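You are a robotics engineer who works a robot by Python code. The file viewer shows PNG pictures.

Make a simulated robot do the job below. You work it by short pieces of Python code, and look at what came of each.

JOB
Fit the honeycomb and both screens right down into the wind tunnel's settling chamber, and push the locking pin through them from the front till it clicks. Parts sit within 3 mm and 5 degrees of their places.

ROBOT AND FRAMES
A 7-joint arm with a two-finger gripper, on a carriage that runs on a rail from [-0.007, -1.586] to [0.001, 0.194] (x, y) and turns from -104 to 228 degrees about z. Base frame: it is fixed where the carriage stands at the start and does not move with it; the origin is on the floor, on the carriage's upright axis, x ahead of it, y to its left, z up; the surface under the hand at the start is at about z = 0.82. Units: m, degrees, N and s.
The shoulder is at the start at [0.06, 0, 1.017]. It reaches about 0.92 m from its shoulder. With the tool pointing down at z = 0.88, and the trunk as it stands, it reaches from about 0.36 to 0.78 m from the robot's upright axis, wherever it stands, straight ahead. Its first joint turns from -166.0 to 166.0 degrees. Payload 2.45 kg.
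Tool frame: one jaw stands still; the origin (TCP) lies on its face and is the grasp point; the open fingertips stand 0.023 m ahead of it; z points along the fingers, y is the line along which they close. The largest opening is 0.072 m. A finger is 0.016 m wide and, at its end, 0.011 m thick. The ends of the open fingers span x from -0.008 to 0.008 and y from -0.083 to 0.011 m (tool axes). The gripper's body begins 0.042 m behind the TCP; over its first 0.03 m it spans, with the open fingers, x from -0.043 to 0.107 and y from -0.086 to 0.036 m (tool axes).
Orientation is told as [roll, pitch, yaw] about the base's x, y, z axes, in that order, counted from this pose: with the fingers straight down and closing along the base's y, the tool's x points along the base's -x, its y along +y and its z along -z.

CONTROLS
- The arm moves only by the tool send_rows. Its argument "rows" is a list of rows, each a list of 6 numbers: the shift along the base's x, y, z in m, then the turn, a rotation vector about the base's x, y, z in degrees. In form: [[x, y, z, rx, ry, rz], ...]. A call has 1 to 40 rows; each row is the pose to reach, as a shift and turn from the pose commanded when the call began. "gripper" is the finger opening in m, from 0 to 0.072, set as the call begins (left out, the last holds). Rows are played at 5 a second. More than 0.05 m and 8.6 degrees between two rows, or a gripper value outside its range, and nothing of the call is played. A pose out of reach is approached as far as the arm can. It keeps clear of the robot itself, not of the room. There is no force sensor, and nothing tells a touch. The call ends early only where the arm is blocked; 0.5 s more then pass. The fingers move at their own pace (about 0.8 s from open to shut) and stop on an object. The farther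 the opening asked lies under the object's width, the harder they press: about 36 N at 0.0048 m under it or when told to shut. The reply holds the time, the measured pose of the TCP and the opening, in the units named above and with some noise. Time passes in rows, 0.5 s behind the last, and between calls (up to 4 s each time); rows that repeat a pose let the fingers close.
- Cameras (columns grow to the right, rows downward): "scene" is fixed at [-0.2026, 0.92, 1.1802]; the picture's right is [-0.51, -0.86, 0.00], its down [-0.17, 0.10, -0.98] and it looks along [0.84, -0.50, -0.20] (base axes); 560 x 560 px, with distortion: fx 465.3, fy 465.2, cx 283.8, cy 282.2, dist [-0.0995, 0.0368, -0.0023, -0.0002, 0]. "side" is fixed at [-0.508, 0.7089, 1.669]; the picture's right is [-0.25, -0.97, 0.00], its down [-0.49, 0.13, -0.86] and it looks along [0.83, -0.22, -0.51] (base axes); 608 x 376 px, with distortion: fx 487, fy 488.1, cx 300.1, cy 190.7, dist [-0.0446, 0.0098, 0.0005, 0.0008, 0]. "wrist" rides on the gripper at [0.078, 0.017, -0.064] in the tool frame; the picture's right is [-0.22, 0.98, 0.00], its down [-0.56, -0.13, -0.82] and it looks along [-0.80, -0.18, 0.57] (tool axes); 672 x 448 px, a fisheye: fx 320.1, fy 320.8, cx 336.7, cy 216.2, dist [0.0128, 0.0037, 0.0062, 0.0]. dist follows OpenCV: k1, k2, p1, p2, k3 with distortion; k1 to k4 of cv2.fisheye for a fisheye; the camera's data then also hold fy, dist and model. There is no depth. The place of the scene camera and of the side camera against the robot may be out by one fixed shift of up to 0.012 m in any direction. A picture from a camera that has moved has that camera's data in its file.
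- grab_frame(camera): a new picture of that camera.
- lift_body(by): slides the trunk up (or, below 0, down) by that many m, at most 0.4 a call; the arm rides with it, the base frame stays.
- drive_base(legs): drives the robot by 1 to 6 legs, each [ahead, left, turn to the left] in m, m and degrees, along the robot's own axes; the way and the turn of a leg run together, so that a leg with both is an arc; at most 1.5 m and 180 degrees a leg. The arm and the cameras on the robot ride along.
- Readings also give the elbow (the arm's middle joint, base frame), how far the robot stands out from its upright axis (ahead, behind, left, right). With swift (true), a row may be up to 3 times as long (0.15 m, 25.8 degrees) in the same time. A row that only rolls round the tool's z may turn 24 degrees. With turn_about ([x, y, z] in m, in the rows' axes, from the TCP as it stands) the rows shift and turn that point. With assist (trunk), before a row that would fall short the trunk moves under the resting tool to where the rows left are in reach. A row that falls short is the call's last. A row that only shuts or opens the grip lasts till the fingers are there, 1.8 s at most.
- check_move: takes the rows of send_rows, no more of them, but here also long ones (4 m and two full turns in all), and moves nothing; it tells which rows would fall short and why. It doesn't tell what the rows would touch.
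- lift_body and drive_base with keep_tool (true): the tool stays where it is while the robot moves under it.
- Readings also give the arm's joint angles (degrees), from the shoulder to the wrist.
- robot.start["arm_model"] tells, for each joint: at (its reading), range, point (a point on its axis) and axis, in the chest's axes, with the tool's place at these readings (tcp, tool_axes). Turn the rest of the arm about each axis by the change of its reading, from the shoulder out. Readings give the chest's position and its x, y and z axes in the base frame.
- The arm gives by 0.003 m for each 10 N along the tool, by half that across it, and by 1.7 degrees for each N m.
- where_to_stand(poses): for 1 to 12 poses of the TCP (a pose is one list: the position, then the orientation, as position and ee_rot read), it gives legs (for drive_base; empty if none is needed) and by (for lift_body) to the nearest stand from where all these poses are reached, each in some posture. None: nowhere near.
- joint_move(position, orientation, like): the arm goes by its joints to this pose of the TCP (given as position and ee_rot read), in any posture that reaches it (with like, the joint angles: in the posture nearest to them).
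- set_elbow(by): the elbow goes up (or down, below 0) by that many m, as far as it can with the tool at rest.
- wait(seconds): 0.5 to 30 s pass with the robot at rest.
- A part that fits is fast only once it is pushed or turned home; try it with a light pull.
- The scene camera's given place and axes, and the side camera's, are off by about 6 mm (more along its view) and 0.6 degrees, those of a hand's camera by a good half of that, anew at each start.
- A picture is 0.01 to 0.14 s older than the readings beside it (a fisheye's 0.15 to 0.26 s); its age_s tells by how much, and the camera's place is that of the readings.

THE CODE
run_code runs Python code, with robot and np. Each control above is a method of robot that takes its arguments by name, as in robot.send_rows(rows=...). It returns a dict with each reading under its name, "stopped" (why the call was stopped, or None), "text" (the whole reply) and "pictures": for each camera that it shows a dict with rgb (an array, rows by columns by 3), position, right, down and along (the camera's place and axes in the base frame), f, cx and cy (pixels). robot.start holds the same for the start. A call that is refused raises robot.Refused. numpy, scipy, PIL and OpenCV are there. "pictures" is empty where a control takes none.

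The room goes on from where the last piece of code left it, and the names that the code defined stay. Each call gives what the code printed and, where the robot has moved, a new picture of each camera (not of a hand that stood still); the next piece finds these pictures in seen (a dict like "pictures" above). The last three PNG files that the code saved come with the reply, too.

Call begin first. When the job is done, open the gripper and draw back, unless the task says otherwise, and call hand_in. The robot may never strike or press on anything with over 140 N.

Request:
begin()

```text
The code runs in /workdir/runs/start0.
t: 0.0
position: [0.4467, 0.0261, 1.1407]
ee_rot: [-0.1, 0.0, 0.0]
grip_width: 0.0718
joint angles: [11.2, 5.5, 16.4, 108.4, -23.8, 78.3, -16.4]
elbow: [0.135, -0.004, 1.4183]
trunk travel left (down, up): [-0.5, 0.09]
robot x, y, heading: [0.0004, -0.0001, 0.2]
stands out: [0.501, 0.228, 0.405, 1.796]
chest position: [0.0001, -0.0013, 1.017]
chest axes: [[1.0, 0.0, 0.0], [0.0, 1.0, 0.0], [0.0, 0.0, 1.0]]
at 0 s; pictures: scene, wrist, side
```

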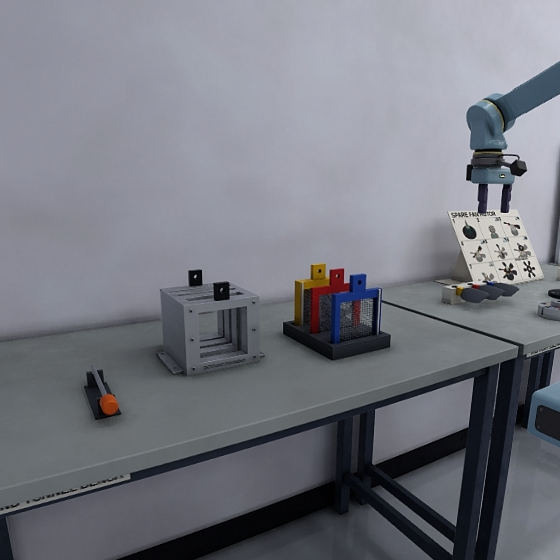

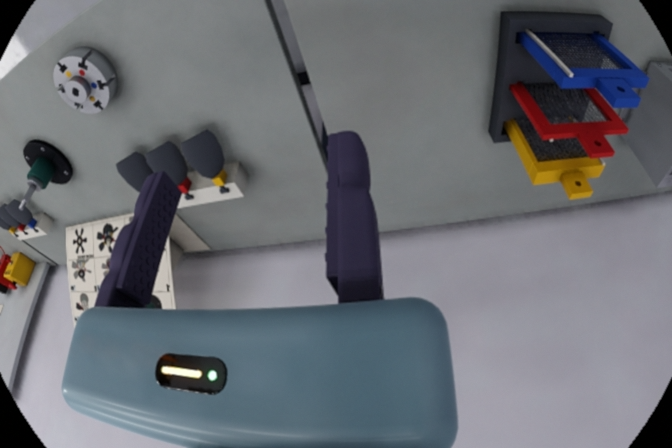

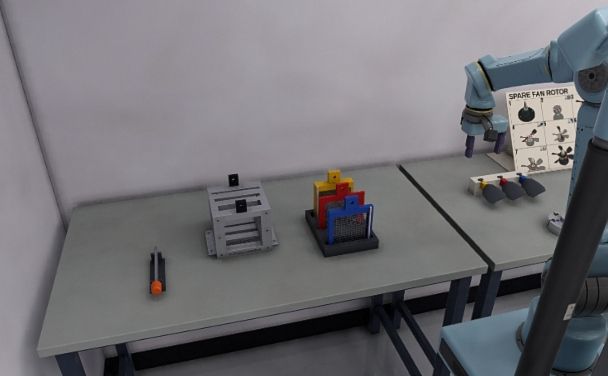

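```python
import cv2, json
from PIL import Image
s=robot.start
for k,v in s.items():
    if k!='pictures': print(k, v)
for n,p in s['pictures'].items():
    print(n,{k:(v if k!='rgb' else v.shape) for k,v in p.items()})
def crop(p,x0,y0,x1,y1,sc,fn):
    im=p['rgb'] if isinstance(p,dict) else p
    c=cv2.resize(im[y0:y1,x0:x1],None,fx=sc,fy=sc,interpolation=cv2.INTER_CUBIC)
    Image.fromarray(c).save(fn)
crop(s['pictures']['scene'],70,240,410,440,4,'a.png')
crop(s['pictures']['side'],130,150,400,310,5,'b.png')
```

```text
stopped None
text t: 0.0
position: [0.4467, 0.0261, 1.1407]
ee_rot: [-0.1, 0.0, 0.0]
grip_width: 0.0718
joint angles: [11.2, 5.5, 16.4, 108.4, -23.8, 78.3, -16.4]
elbow: [0.135, -0.004, 1.4183]
trunk travel left (down, up): [-0.5, 0.09]
robot x, y, heading: [0.0004, -0.0001, 0.2]
stands out: [0.501, 0.228, 0.405, 1.796]
chest position: [0.0001, -0.0013, 1.017]
chest axes: [[1.0, 0.0, 0.0], [0.0, 1.0, 0.0], [0.0, 0.0, 1.0]]
t 0.0
position [0.4467, 0.0261, 1.1407]
ee_rot [-0.1, 0.0, 0.0]
grip_width 0.0718
joint angles [11.2, 5.5, 16.4, 108.4, -23.8, 78.3, -16.4]
elbow [0.135, -0.004, 1.4183]
trunk travel left (down, up) [-0.5, 0.09]
robot x, y, heading [0.0004, -0.0001, 0.2]
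stands out [0.501, 0.228, 0.405, 1.796]
chest position [0.0001, -0.0013, 1.017]
chest axes [[1.0, 0.0, 0.0], [0.0, 1.0, 0.0], [0.0, 0.0, 1.0]]
arm_model {'at': [11.2, 5.48, 16.39, 108.44, -23.81, 78.31, -16.38], 'range': [[-164.0, 164.0], [-84.0, 118.0], [-147.0, 147.0], [2.0, 147.0], [-164.0, 164.0], [-164.0, 164.0], [-172.0, 172.0]], 'point': [[0.06, 0.0, -0.1684], [0.06, 0.0, 0.0], [0.0714, -0.0022, 0.1212], [0.136, -0.004, 0.4005], [0.2459, 0.006, 0.3939], [0.4467, 0.0264, 0.3053], [0.4467, 0.0264, 0.2353]], 'axis': [[0.0, 0.0, -1.0], [0.1942, 0.981, 0.0], [0.0937, -0.0185, 0.9954], [-0.0892, 0.9957, 0.0269], [0.911, 0.0925, -0.4019], [0.2443, 0.8311, -0.4996], [0.0002, 0.0006, -1.0]], 'slides': [False, False, False, False, False, False, False], 'tcp': [0.4467, 0.0265, 0.1237], 'tool_axes': [[-1.0, 0.0, -0.0002], [0.0, 1.0, 0.0006], [0.0002, 0.0006, -1.0]]}
scene {'position': array([-0.2026,  0.92  ,  1.1802]), 'right': array([-0.5147, -0.8574,  0.    ]), 'down': array([-0.168 ,  0.1009, -0.9806]), 'along': array([ 0.8408, -0.5047, -0.196 ]), 'f': 465.3, 'cx': 283.8, 'cy': 282.2, 'fy': 465.2, 'dist': array([-0.0995,  0.0368, -0.0023, -0.0002,  0.    ]), 'model': 'radial', 'age_s': 0.072, 'rgb': (560, 560, 3)}
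wrist {'position': array([0.3685, 0.0451, 1.2049]), 'right': array([0.2176, 0.976 , 0.0015]), 'down': array([ 0.561 , -0.1263,  0.8181]), 'along': array([ 0.7987, -0.1771, -0.5751]), 'f': 320.1, 'cx': 336.7, 'cy': 216.2, 'fy': 320.8, 'dist': array([0.0128, 0.0037, 0.0062, 0.    ]), 'model': 'fisheye', 'age_s': 0.156, 'rgb': (448, 672, 3)}
side {'position': array([-0.508 ,  0.7089,  1.669 ]), 'right': array([-0.2542, -0.9671,  0.    ]), 'down': array([-0.4918,  0.1293, -0.8611]), 'along': array([ 0.8328, -0.2189, -0.5085]), 'f': 487.0, 'cx': 300.1, 'cy': 190.7, 'fy': 488.1, 'dist': array([-0.0446,  0.0098,  0.0005,  0.0008,  0.    ]), 'model': 'radial', 'age_s': 0.093, 'rgb': (376, 608, 3)}
at 0 s; pictures: a.png, b.png
```

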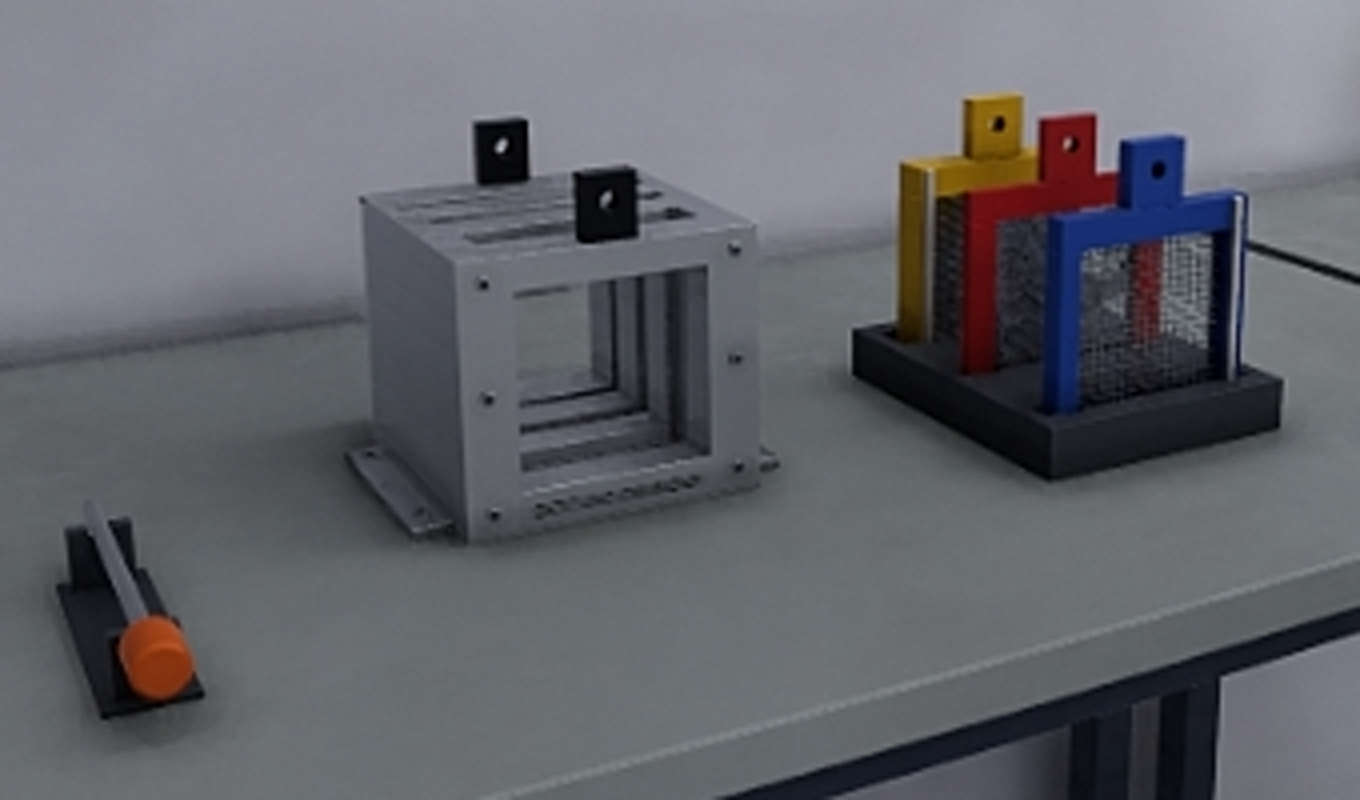

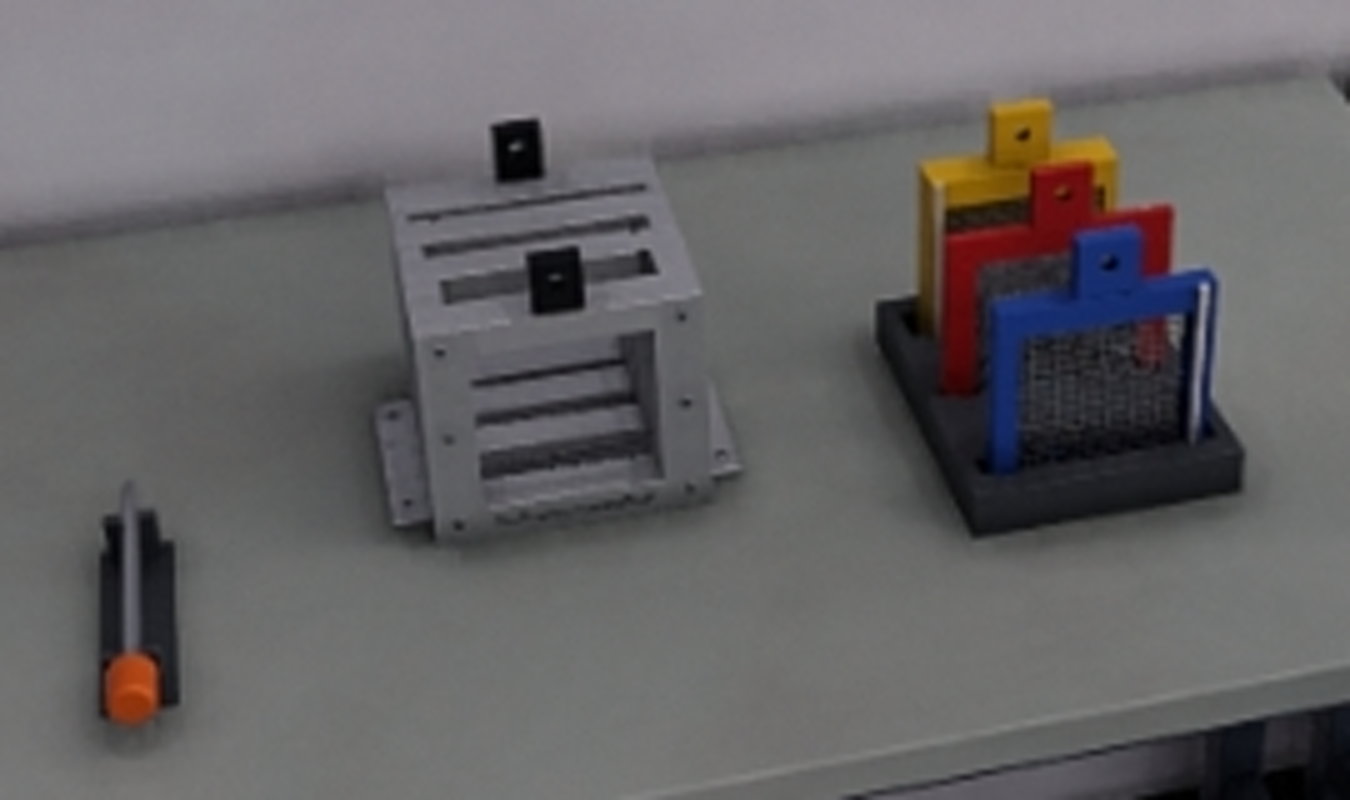

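```python
from scipy.spatial.transform import Rotation as R
from scipy.optimize import least_squares
np.set_printoptions(precision=4,suppress=True)
def Kmat(p): return np.array([[p['f'],0,p['cx']],[0,p['fy'],p['cy']],[0,0,1.]])
def Rc(p): return np.array([p['right'],p['down'],p['along']]).T
def ray(p,uv):
    pt=np.array(uv,float).reshape(1,1,2)
    if p['model']=='fisheye':
        n=cv2.fisheye.undistortPoints(pt,Kmat(p),np.array(p['dist'],float)).ravel()
    else:
        n=cv2.undistortPoints(pt,Kmat(p),np.array(p['dist'],float)).ravel()
    d=Rc(p)@np.array([n[0],n[1],1.]); return np.array(p['position']),d/np.linalg.norm(d)
def proj(p,X):
    X=np.atleast_2d(np.array(X,float)); c=(X-p['position'])@Rc(p)
    if p['model']=='fisheye':
        r=np.hypot(c[:,0],c[:,1]); th=np.arctan2(r,c[:,2]); k=p['dist']
        td=th*(1+k[0]*th**2+k[1]*th**4+k[2]*th**6+k[3]*th**8)
        sc=td/np.maximum(r,1e-12)
        return np.c_[p['f']*c[:,0]*sc+p['cx'],p['fy']*c[:,1]*sc+p['cy']]
    return cv2.projectPoints(c.reshape(-1,1,3),np.zeros(3),np.zeros(3),Kmat(p),np.array(p['dist'],float))[0].reshape(-1,2)
def tri(obs):
    A=np.zeros((3,3));b=np.zeros(3)
    rs=[ray(p,uv) for p,uv in obs]
    for o,d in rs:
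        M=np.eye(3)-np.outer(d,d);A+=M;b+=M@o
    X=np.linalg.solve(A,b)
    return X,[round(float(np.linalg.norm(np.cross(X-o,d)))*1000,1) for o,d in rs]
def onz(p,uv,z):
    o,d=ray(p,uv);return o+d*(z-o[2])/d[2]
S0=s['pictures']
sc=lambda x,y:(70+(x+.5)/4-.5,240+(y+.5)/4-.5)
sd=lambda x,y:(130+(x+.5)/5-.5,150+(y+.5)/5-.5)
for n,a,b in [('frontlug hole',(605,200),(556,279)),('backlug',(502,146),(517,149)),('yel',(998,124),(1022,135)),('red',(1070,144),(1062,192)),('blue',(1158,169),(1109,262)),('knob',(161,668),(132,700)),('pintip',(88,502),(129,483)),('ch FL top',(458,262),(414,337)),('ch FR top',(757,224),(702,295)),('ch BL top',(362,197),(386,187)),('ch FL bot',(470,543),(440,543)),('rack FL bot',(1052,480),(977,535)),('rack FR bot',(1281,428),(1242,490))]:
    print(n,*tri([(S0['scene'],sc(*a)),(S0['side'],sd(*b))]))
```

```text
frontlug hole [0.5626 0.5898 0.9988] [4.5, 4.5]
backlug [0.6951 0.5907 1.0033] [3.6, 3.6]
yel [0.6565 0.3054 0.9941] [4.6, 4.6]
red [0.5916 0.3032 0.9925] [4.5, 4.5]
blue [0.5189 0.3018 0.9907] [4.6, 4.6]
knob [0.4246 0.8219 0.8834] [4.2, 4.2]
pintip [0.5921 0.8206 0.8882] [3.1, 3.1]
ch FL top [0.5507 0.6652 0.9824] [3.6, 3.6]
ch FR top [0.5588 0.514  0.9793] [4.5, 4.5]
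ch BL top [0.7039 0.6638 0.9835] [2.2, 2.2]
ch FL bot [0.5509 0.6646 0.8511] [5.5, 5.5]
rack FL bot [0.4997 0.378  0.8408] [6.7, 6.7]
rack FR bot [0.5017 0.2205 0.8391] [6.1, 6.1]
at 0 s; pictures: none, as the robot has not moved
```

```python
poses=[[0.66,0.30,1.0,0,0,0],[0.52,0.30,1.0,0,0,0],[0.66,0.30,1.16,0,0,0],[0.67,0.59,1.0,0,0,0],[0.67,0.59,1.16,0,0,0],[0.43,0.82,0.88,0,0,0],[0.38,0.59,1.0,0,0,0]]
print(robot.where_to_stand(poses=poses)['text'])
print(robot.where_to_stand(poses=[[0.67,0.59,1.16,0,0,180],[0.6,0.3,1.16,0,0,180],[0.6,0.3,1.0,0,0,180]])['text'])
print(robot.where_to_stand(poses=[[0.67,0.59,1.16,0,0,90],[0.67,0.59,1.16,0,0,-90],[0.6,0.3,1.0,0,0,90],[0.6,0.3,1.0,0,0,-90]])['text'])
for uv in [(40,350),(487,266),(401,165),(74,207)]:
    print(onz(S0['side'],uv,0.83))
```

```text
legs: None
by: None
legs: None
by: None
legs: None
by: None
[0.3454 1.0784 0.83  ]
[ 0.3521 -0.0389  0.83  ]
[ 0.9524 -0.0637  0.83  ]
[0.9524 1.0823 0.83  ]
at 0 s; pictures: scene, wrist, side
```

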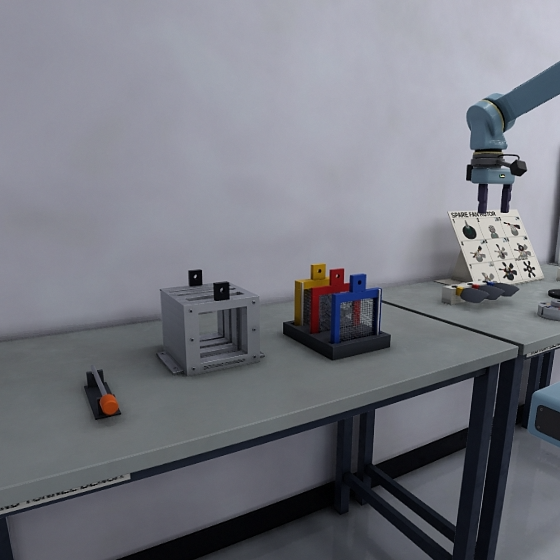

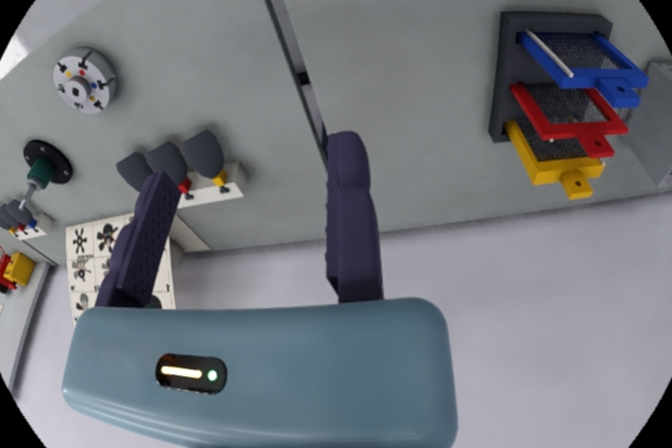

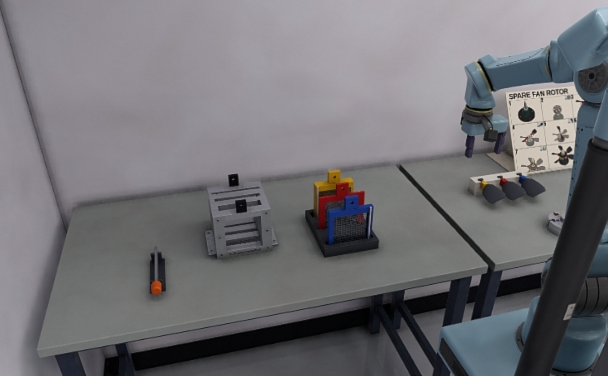

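```python
for p in [[0.66,0.30,1.0,0,0,0],[0.66,0.30,1.16,0,0,0],[0.60,0.59,1.0,0,0,0],[0.60,0.59,1.14,0,0,0],[0.67,0.59,1.0,0,0,0],[0.67,0.59,1.12,0,0,0],[0.67,0.59,1.14,0,0,0],[0.67,0.59,1.16,0,0,0],[0.43,0.82,0.88,0,0,0],[0.43,0.82,0.95,0,0,0],[0.38,0.59,1.0,0,0,0],[0.67,0.59,1.14,0,0,180],[0.67,0.59,1.14,0,0,90],[0.67,0.59,1.14,0,0,-90]]:
    print(p,robot.where_to_stand(poses=[p])['text'].replace('\n',' | '))
```

```text
[0.66, 0.3, 1.0, 0, 0, 0] legs: [[0.0009, 0.1918, 0.0]] | by: 0.0
[0.66, 0.3, 1.16, 0, 0, 0] legs: [[0.0009, 0.1918, 0.0]] | by: 0.0
[0.6, 0.59, 1.0, 0, 0, 0] legs: [[0.0009, 0.1918, 0.0]] | by: 0.0
[0.6, 0.59, 1.14, 0, 0, 0] legs: None | by: None
[0.67, 0.59, 1.0, 0, 0, 0] legs: None | by: None
[0.67, 0.59, 1.12, 0, 0, 0] legs: None | by: None
[0.67, 0.59, 1.14, 0, 0, 0] legs: None | by: None
[0.67, 0.59, 1.16, 0, 0, 0] legs: None | by: None
[0.43, 0.82, 0.88, 0, 0, 0] legs: None | by: None
[0.43, 0.82, 0.95, 0, 0, 0] legs: None | by: None
[0.38, 0.59, 1.0, 0, 0, 0] legs: [[0.0007, 0.1455, 0.0]] | by: 0.0
[0.67, 0.59, 1.14, 0, 0, 180] legs: None | by: None
[0.67, 0.59, 1.14, 0, 0, 90] legs: None | by: None
[0.67, 0.59, 1.14, 0, 0, -90] legs: None | by: None
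at 0 s; pictures: scene, wrist, side
```

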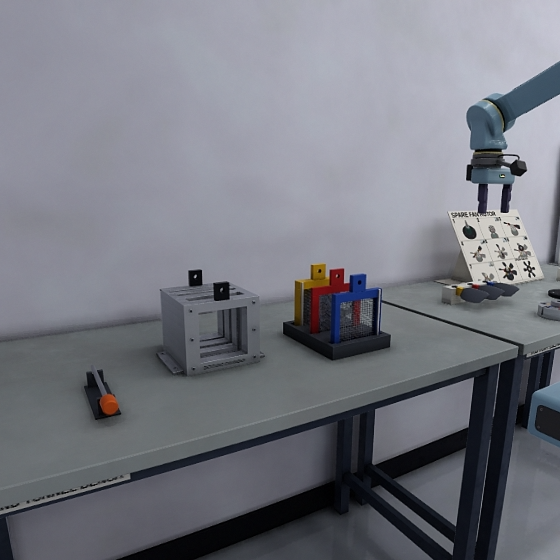

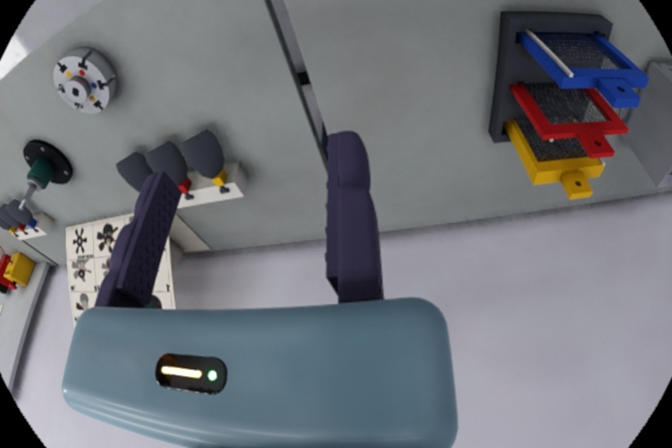

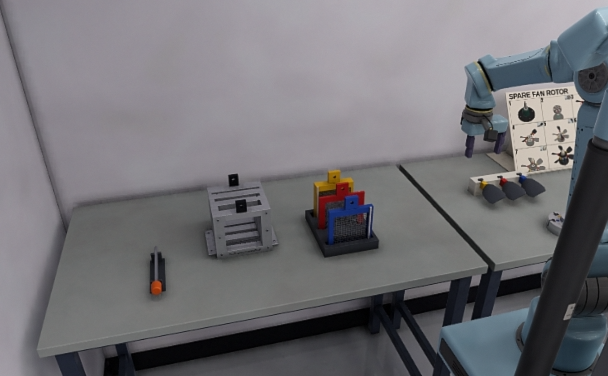

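```python
am=s['arm_model']
AX=np.array(am['axis'],float);AX/=np.linalg.norm(AX,axis=1)[:,None];PT=np.array(am['point']);Q0=np.array(am['at']);RG=np.array(am['range'])
T0=np.array(am['tcp']);RT0=np.array(am['tool_axes']).T
R0=np.diag([-1.,1,-1])
def fk(q,pts=False):
    Rm=np.eye(3);t=np.zeros(3);P=[]
    for i in range(7):
        P.append(Rm@PT[i]+t)
        Ri=R.from_rotvec(AX[i]*np.radians(q[i]-Q0[i])).as_matrix()
        t=t+Rm@(PT[i]-Ri@PT[i]);Rm=Rm@Ri
    if pts: return Rm@T0+t,Rm@RT0,np.array(P)
    return Rm@T0+t,Rm@RT0
def Rtool(e): return R.from_euler('xyz',e,degrees=True).as_matrix()@R0
def ik(pos,e,by=0.193,head=0,cz=1.017,q0=None,n=1):
    Rb=R.from_euler('z',head,degrees=True).as_matrix()
    p=Rb.T@(np.array(pos)-[0.001,by,cz]);Rt=Rb.T@Rtool(e)
    best=None
    for k in range(n):
        qs=(Q0 if q0 is None else np.array(q0,float)) if k==0 else np.random.uniform(RG[:,0],RG[:,1])
        def f(q):
            a,b=fk(q);return np.r_[(a-p)*1000,R.from_matrix(b@Rt.T).as_rotvec()*300,(q-qs)*0.002]
        r=least_squares(f,np.clip(qs,RG[:,0]+.1,RG[:,1]-.1),bounds=(RG[:,0],RG[:,1]),max_nfev=100)
        err=np.linalg.norm(r.fun[:6])
        if best is None or err<best[0]-0.05: best=(err,r.x)
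    return round(best[0],1),np.round(best[1])
print(fk(np.zeros(7),True))
for head in (0,30):
  for cz in (1.017,1.10):
    for p in [[0.67,0.59,1.0],[0.67,0.59,1.14],[0.6,0.59,1.14],[0.43,0.82,0.88]]:
        print(head,cz,p,ik(p,[0,0,0],head=head,cz=cz,n=3))
```

```text
(array([0.06  , 0.    , 0.9116]), array([[ 1.    , -0.0001,  0.0001],
       [ 0.0001,  1.    , -0.    ],
       [-0.0001,  0.    ,  1.    ]]), array([[ 0.06  ,  0.    , -0.1684],
       [ 0.06  ,  0.    ,  0.    ],
       [ 0.06  ,  0.0001,  0.1218],
       [ 0.0983,  0.    ,  0.4059],
       [ 0.06  ,  0.    ,  0.5096],
       [ 0.06  ,  0.    ,  0.73  ],
       [ 0.06  , -0.    ,  0.8   ]]))
0 1.017 [0.67, 0.59, 1.0] (np.float64(9.8), array([-31.,  72.,  20.,  12., -58., 117.,  -4.]))
0 1.017 [0.67, 0.59, 1.14] (np.float64(47.2), array([-31.,  62.,  20.,  12., -64., 128., -10.]))
0 1.017 [0.6, 0.59, 1.14] (np.float64(1.3), array([-35.,  60.,  15.,  12., -66., 138., -14.]))
0 1.017 [0.43, 0.82, 0.88] (np.float64(0.0), array([-58.,  75.,   6.,  26., -35.,  95.,  32.]))
0 1.1 [0.67, 0.59, 1.0] (np.float64(0.0), array([-32.,  74.,   6.,  22., -37., 102.,   3.]))
0 1.1 [0.67, 0.59, 1.14] (np.float64(22.5), array([-31.,  68.,  20.,  12., -61., 122.,  -7.]))
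0 1.1 [0.6, 0.59, 1.14] (np.float64(0.0), array([-33.,  52.,   9.,  45., -38., 101.,   8.]))
0 1.1 [0.43, 0.82, 0.88] (np.float64(0.0), array([-58.,  81.,   7.,  26., -32.,  86.,  36.]))
30 1.017 [0.67, 0.59, 1.0] (np.float64(2.2), array([ -0.,  72.,   5.,  12., -45., 118.,  -9.]))
30 1.017 [0.67, 0.59, 1.14] (np.float64(40.0), array([ -0.,  61.,   5.,  12., -51., 129., -15.]))
30 1.017 [0.6, 0.59, 1.14] (np.float64(0.0), array([ -3.,  52.,   2.,  29., -43., 122.,  -8.]))
30 1.017 [0.43, 0.82, 0.88] (np.float64(0.0), array([-26.,  67.,   4.,  43., -27.,  82.,  36.]))
30 1.1 [0.67, 0.59, 1.0] (np.float64(0.0), array([  0.,  69.,   4.,  33., -32.,  94.,   4.]))
30 1.1 [0.67, 0.59, 1.14] (np.float64(15.0), array([ -0.,  67.,   6.,  12., -48., 123., -11.]))
30 1.1 [0.6, 0.59, 1.14] (np.float64(0.0), array([ -2.,  49.,   5.,  50., -33.,  97.,   6.]))
30 1.1 [0.43, 0.82, 0.88] (np.float64(0.0), array([-27.,  74.,   3.,  43., -24.,  74.,  39.]))
at 0 s; pictures: none, as the robot has not moved
```

```python
r=robot.lift_body(by=0.085);print(r['text'])
r=robot.drive_base(legs=[[0.0009,0.192,0]]);print(r['text'])
```

```text
t: 1.6
position: [0.4471, 0.0273, 1.2241]
ee_rot: [-0.1, 0.0, 0.0]
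grip_width: 0.0718
joint angles: [10.6, 5.5, 15.8, 108.5, -23.7, 78.2, -16.4]
elbow: [0.1361, -0.0041, 1.5022]
trunk travel left (down, up): [-0.585, 0.005]
robot x, y, heading: [0.0004, -0.0001, 0.2]
stands out: [0.501, 0.228, 0.405, 1.796]
chest position: [0.0002, 0.0003, 1.1032]
chest axes: [[1.0, 0.0, 0.0], [0.0, 1.0, 0.0], [0.0, 0.0, 1.0]]
t: 3.5
position: [0.4474, 0.215, 1.226]
ee_rot: [0.0, 0.0, -0.1]
grip_width: 0.0718
joint angles: [10.6, 5.5, 15.8, 108.5, -23.7, 78.3, -16.4]
elbow: [0.1352, 0.1865, 1.504]
trunk travel left (down, up): [-0.585, 0.005]
robot x, y, heading: [-0.0003, 0.1885, 0.0]
stands out: [0.501, 0.228, 0.241, 1.986]
chest position: [0.001, 0.1895, 1.1017]
chest axes: [[1.0, -0.0034, 0.0], [0.0034, 1.0, 0.0003], [0.0, -0.0003, 1.0]]
at 3 s; pictures: scene, wrist, side
```

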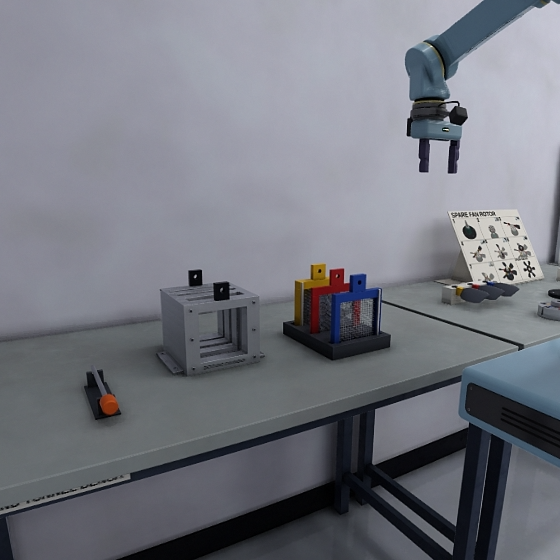

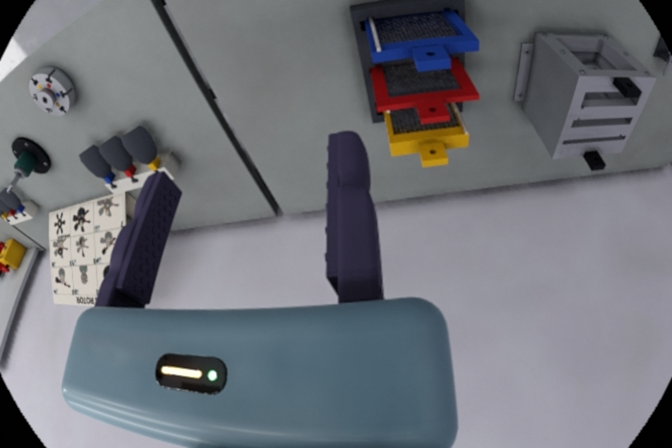

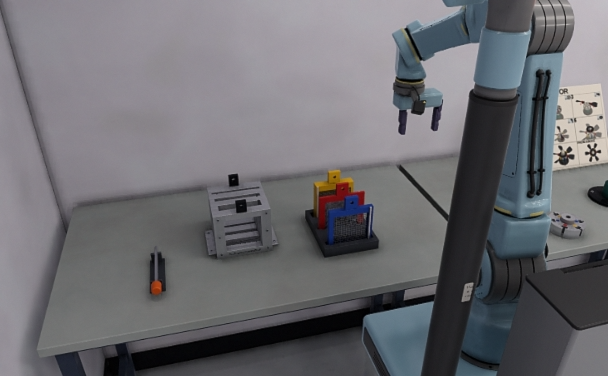

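```python
last=r
CP=np.array(r['position'],float); CR=R.from_euler('xyz',r['ee_rot'],degrees=True)
V={}
def Rot(e): return e if isinstance(e,R) else R.from_euler('xyz',e,degrees=True)
def mkrows(wps,step=0.03,ang=6):
    rows=[];p0=CP.copy();r0=CR
    for p,e in wps:
        p=np.array(p,float);r1=Rot(e)
        dv=(r1*r0.inv()).as_rotvec()
        n=int(max(1,np.ceil(np.linalg.norm(p-p0)/step),np.ceil(np.degrees(np.linalg.norm(dv))/ang)))
        for i in range(1,n+1):
            f=i/n
            rr=R.from_rotvec(dv*f)*r0
            rows.append((p0+(p-p0)*f,rr))
        p0=p;r0=r1
    return rows
def relrows(rows): return [list(map(float,np.r_[p-CP,np.degrees((rr*CR.inv()).as_rotvec())])) for p,rr in rows]
def brief(r):
    print('t',r['t'],'pos',r['position'],'rot',r['ee_rot'],'g',r['grip_width'],'q',r['joint angles'],'stop',r['stopped'],'| cmd',CP,CR.as_euler('xyz',degrees=True).round(1))
def go(p=None,e=None,g=None,step=0.03,ang=6,hold=0,wps=None,quiet=False):
    global CP,CR,last
    if wps is None: wps=[(CP if p is None else p,CR if e is None else e)]
    rows=mkrows(wps,step,ang); rows+= [rows[-1]]*hold
    while rows:
        ch=rows[:40];rows=rows[40:]
        kw={} if g is None else {'gripper':g}
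        r=robot.send_rows(rows=relrows(ch),**kw);last=r
        CP,CR=ch[-1][0].copy(),ch[-1][1]
        if r['stopped'] or 'short' in r['text']:
            print('!!',r['text']);break
    if not quiet: brief(r)
    return r
def chk(p,e,wps=None):
    rows=mkrows(wps or [(p,e)],0.05,8)
    print(robot.check_move(rows=relrows(rows[:40]))['text'])
def snap(name,cam='wrist'):
    p=robot.grab_frame(camera=cam)['pictures'][cam];V[name]=p;return p
V['w0']=S0['wrist'];V['w1']=seen['wrist']
chk([0.55,0.30,1.14],[0,20,0])
print(Rtool([0,20,0]))
```

```text
every row is in reach
[[-0.9397  0.     -0.342 ]
 [ 0.      1.      0.    ]
 [ 0.342   0.     -0.9397]]
at 3 s; pictures: scene, wrist, side
```

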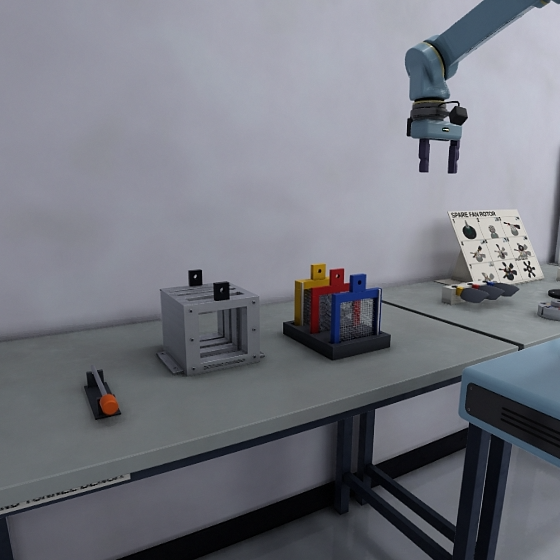

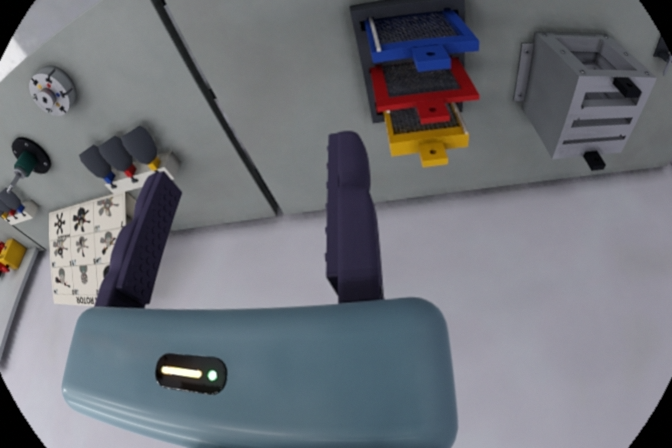

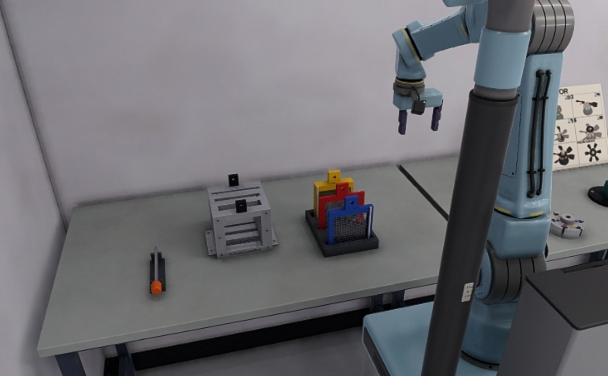

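```python
go([0.56,0.29,1.10],[0,20,0],hold=2)
p=snap('r1');crop(p,200,0,560,240,4,'a.png')
```

```text
t 5.6 pos [0.5608, 0.2899, 1.1009] rot [-0.1, 20.0, -0.1] g 0.0718 q [-0.2, 37.5, 16.1, 84.1, -33.2, 94.5, -12.0] stop None | cmd [0.56 0.29 1.1 ] [ 0. 20.  0.]
at 6 s; pictures: scene, wrist, side, a.png
```

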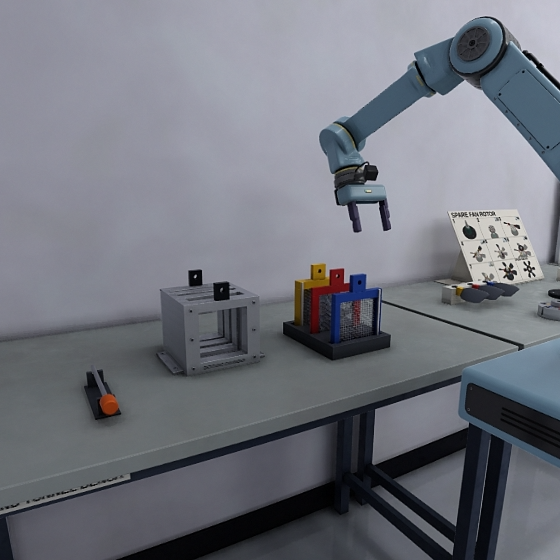

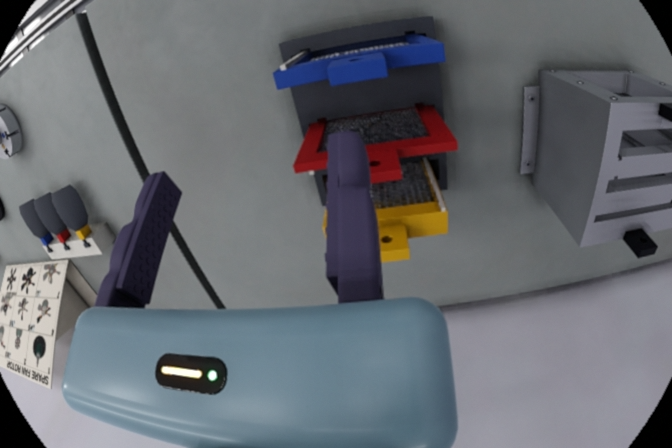

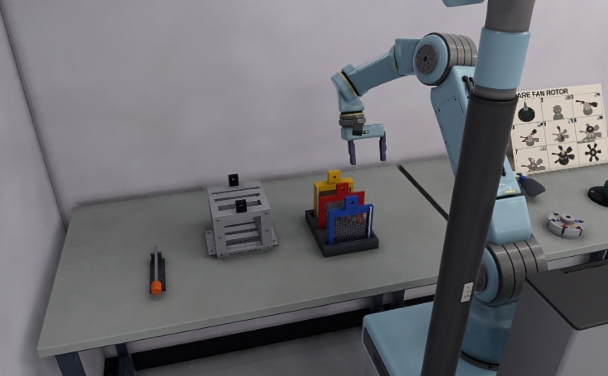

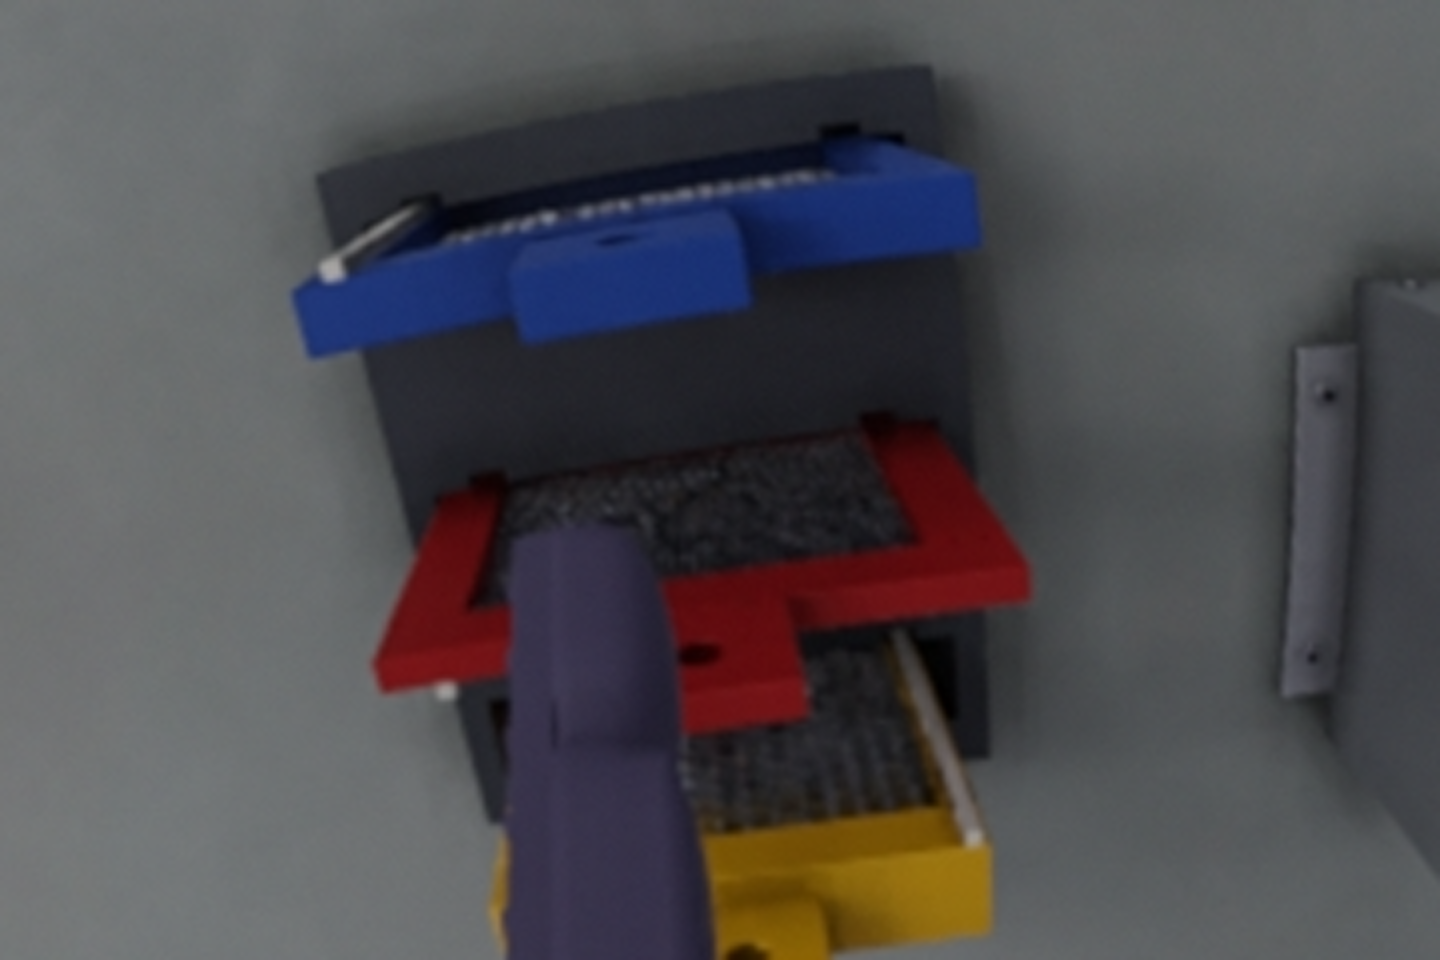

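```python
go([0.62,0.25,1.09],[0,15,0],hold=2);snap('r2')
go([0.66,0.30,1.09],[0,5,0],hold=2);snap('r3')
chk([0.62,0.54,1.08],[0,0,0])
go([0.62,0.54,1.08],[0,0,0],hold=2);snap('c1')
crop(V['r2'],280,0,640,280,3,'a.png');crop(V['r3'],200,0,560,280,3,'b.png');crop(V['c1'],280,0,640,280,4,'c.png')
```

```text
t 6.8 pos [0.6221, 0.251, 1.0909] rot [0.1, 15.0, 0.1] g 0.0718 q [2.0, 43.3, 14.2, 73.5, -35.8, 94.7, -16.6] stop None | cmd [0.62 0.25 1.09] [ 0. 15.  0.]
t 7.9 pos [0.6612, 0.3014, 1.0902] rot [0.1, 5.1, 0.1] g 0.0718 q [-3.0, 45.6, 14.2, 68.2, -34.3, 85.9, -8.5] stop None | cmd [0.66 0.3  1.09] [-0.  5. -0.]
every row is in reach
t 10.1 pos [0.6215, 0.5436, 1.0784] rot [-0.1, 0.3, -0.2] g 0.0718 q [-26.2, 52.2, 14.1, 56.2, -36.7, 86.7, 13.1] stop None | cmd [0.62 0.54 1.08] [0. 0. 0.]
at 10 s; pictures: scene, wrist, side, a.png, b.png, c.png
```

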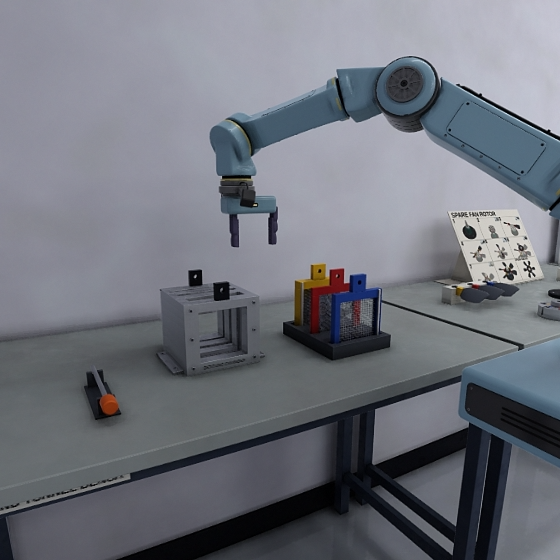

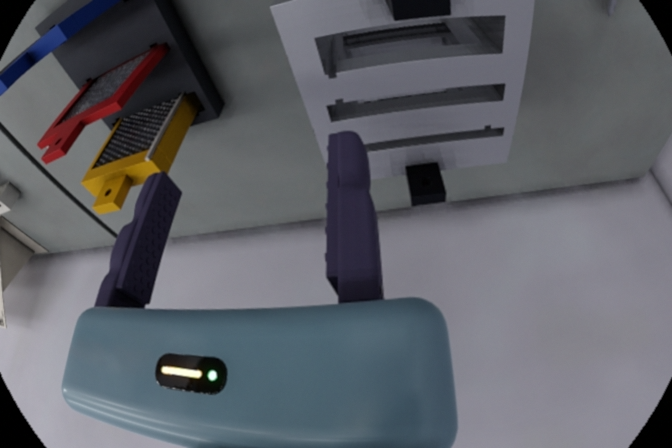

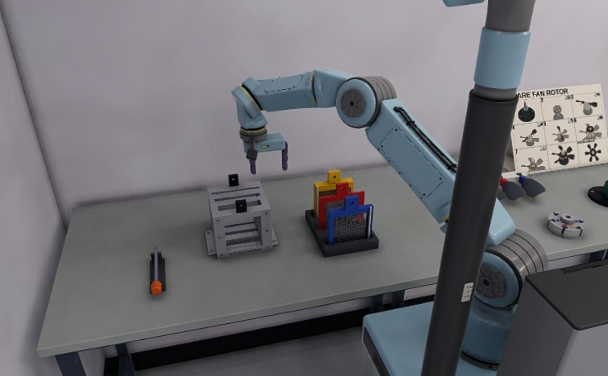

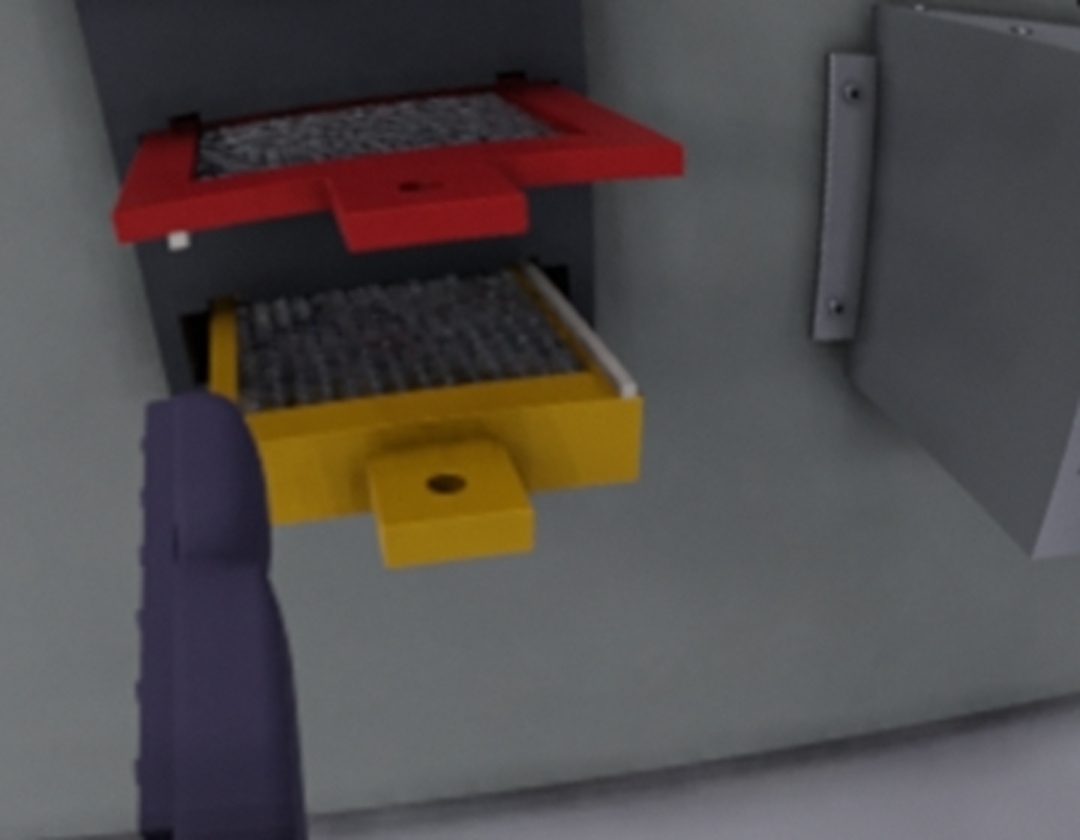

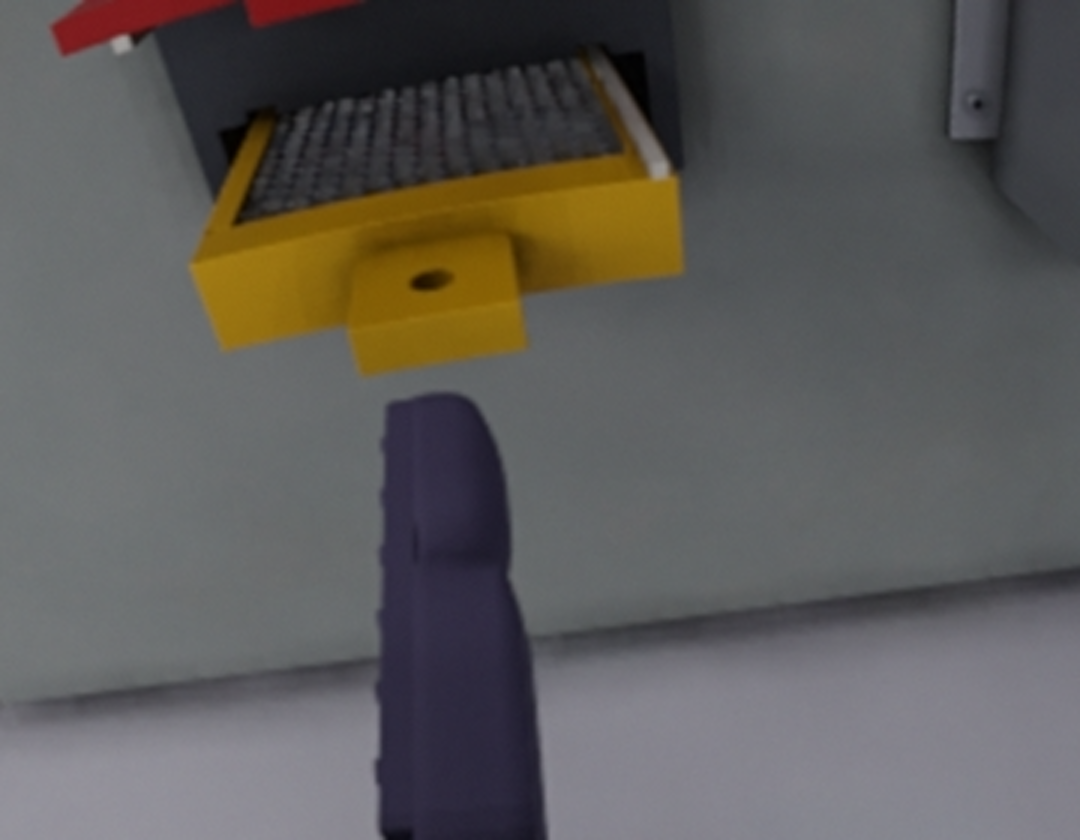

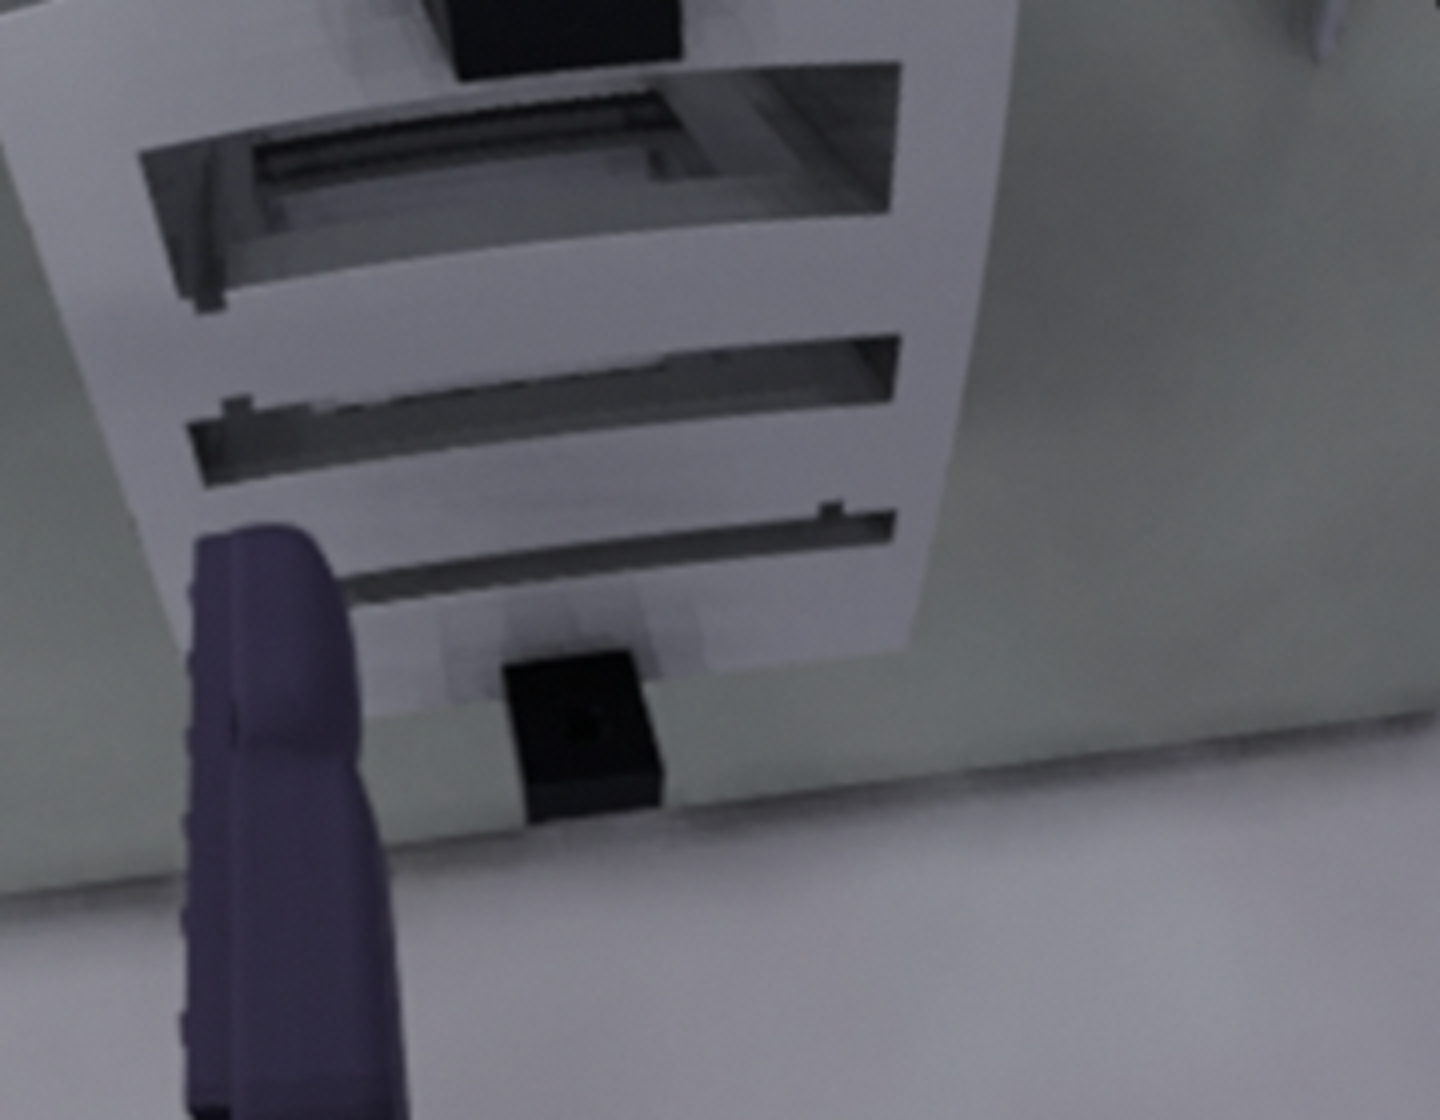

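```python
for i in range(6):
    r=robot.grab_frame(camera='wrist');p=r['pictures']['wrist']
    print(r.get('position'),r.get('ee_rot'),r.get('chest position'),r.get('robot x, y, heading'),p['position'],p['along'],p['age_s'])
print(r['text'])
for i in range(4):
    r=robot.wait(seconds=0.5);print(r['position'],r['ee_rot'],r['chest position'],r['chest axes'],r['joint angles'],r['robot x, y, heading'])
```

```text
None None None None [0.5428 0.5623 1.144 ] [ 0.7971 -0.1802 -0.5763] 0.184
None None None None [0.5428 0.5623 1.144 ] [ 0.7971 -0.1802 -0.5763] 0.184
None None None None [0.5428 0.5623 1.144 ] [ 0.7971 -0.1802 -0.5763] 0.184
None None None None [0.5428 0.5623 1.144 ] [ 0.7971 -0.1802 -0.5763] 0.184
None None None None [0.5428 0.5623 1.144 ] [ 0.7971 -0.1802 -0.5763] 0.184
None None None None [0.5428 0.5623 1.144 ] [ 0.7971 -0.1802 -0.5763] 0.184
taken
[0.6213, 0.5436, 1.0784] [0.0, 0.2, -0.2] [0.0003, 0.1911, 1.1023] [[1.0, -0.0033, 0.0], [0.0033, 1.0, 0.0], [0.0, 0.0, 1.0]] [-26.2, 52.2, 14.2, 56.3, -36.7, 86.5, 13.1] [-0.0013, 0.1928, -0.0]
[0.6213, 0.5435, 1.0784] [0.0, 0.2, -0.2] [0.0003, 0.1911, 1.1023] [[1.0, -0.0034, 0.0], [0.0034, 1.0, 0.0], [0.0, 0.0, 1.0]] [-26.2, 52.2, 14.2, 56.3, -36.7, 86.5, 13.1] [-0.0013, 0.1928, -0.0]
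[0.6213, 0.5436, 1.0784] [0.0, 0.2, -0.2] [0.0003, 0.1911, 1.1023] [[1.0, -0.0034, 0.0], [0.0034, 1.0, 0.0], [0.0, 0.0, 1.0]] [-26.2, 52.2, 14.2, 56.3, -36.7, 86.5, 13.1] [-0.0013, 0.1928, -0.0]
[0.6213, 0.5436, 1.0784] [0.0, 0.2, -0.2] [0.0003, 0.1911, 1.1023] [[1.0, -0.0034, 0.0], [0.0034, 1.0, 0.0], [0.0, 0.0, 1.0]] [-26.2, 52.2, 14.2, 56.3, -36.7, 86.5, 13.1] [-0.0013, 0.1928, -0.0]
at 12 s; pictures: scene, wrist, side
```

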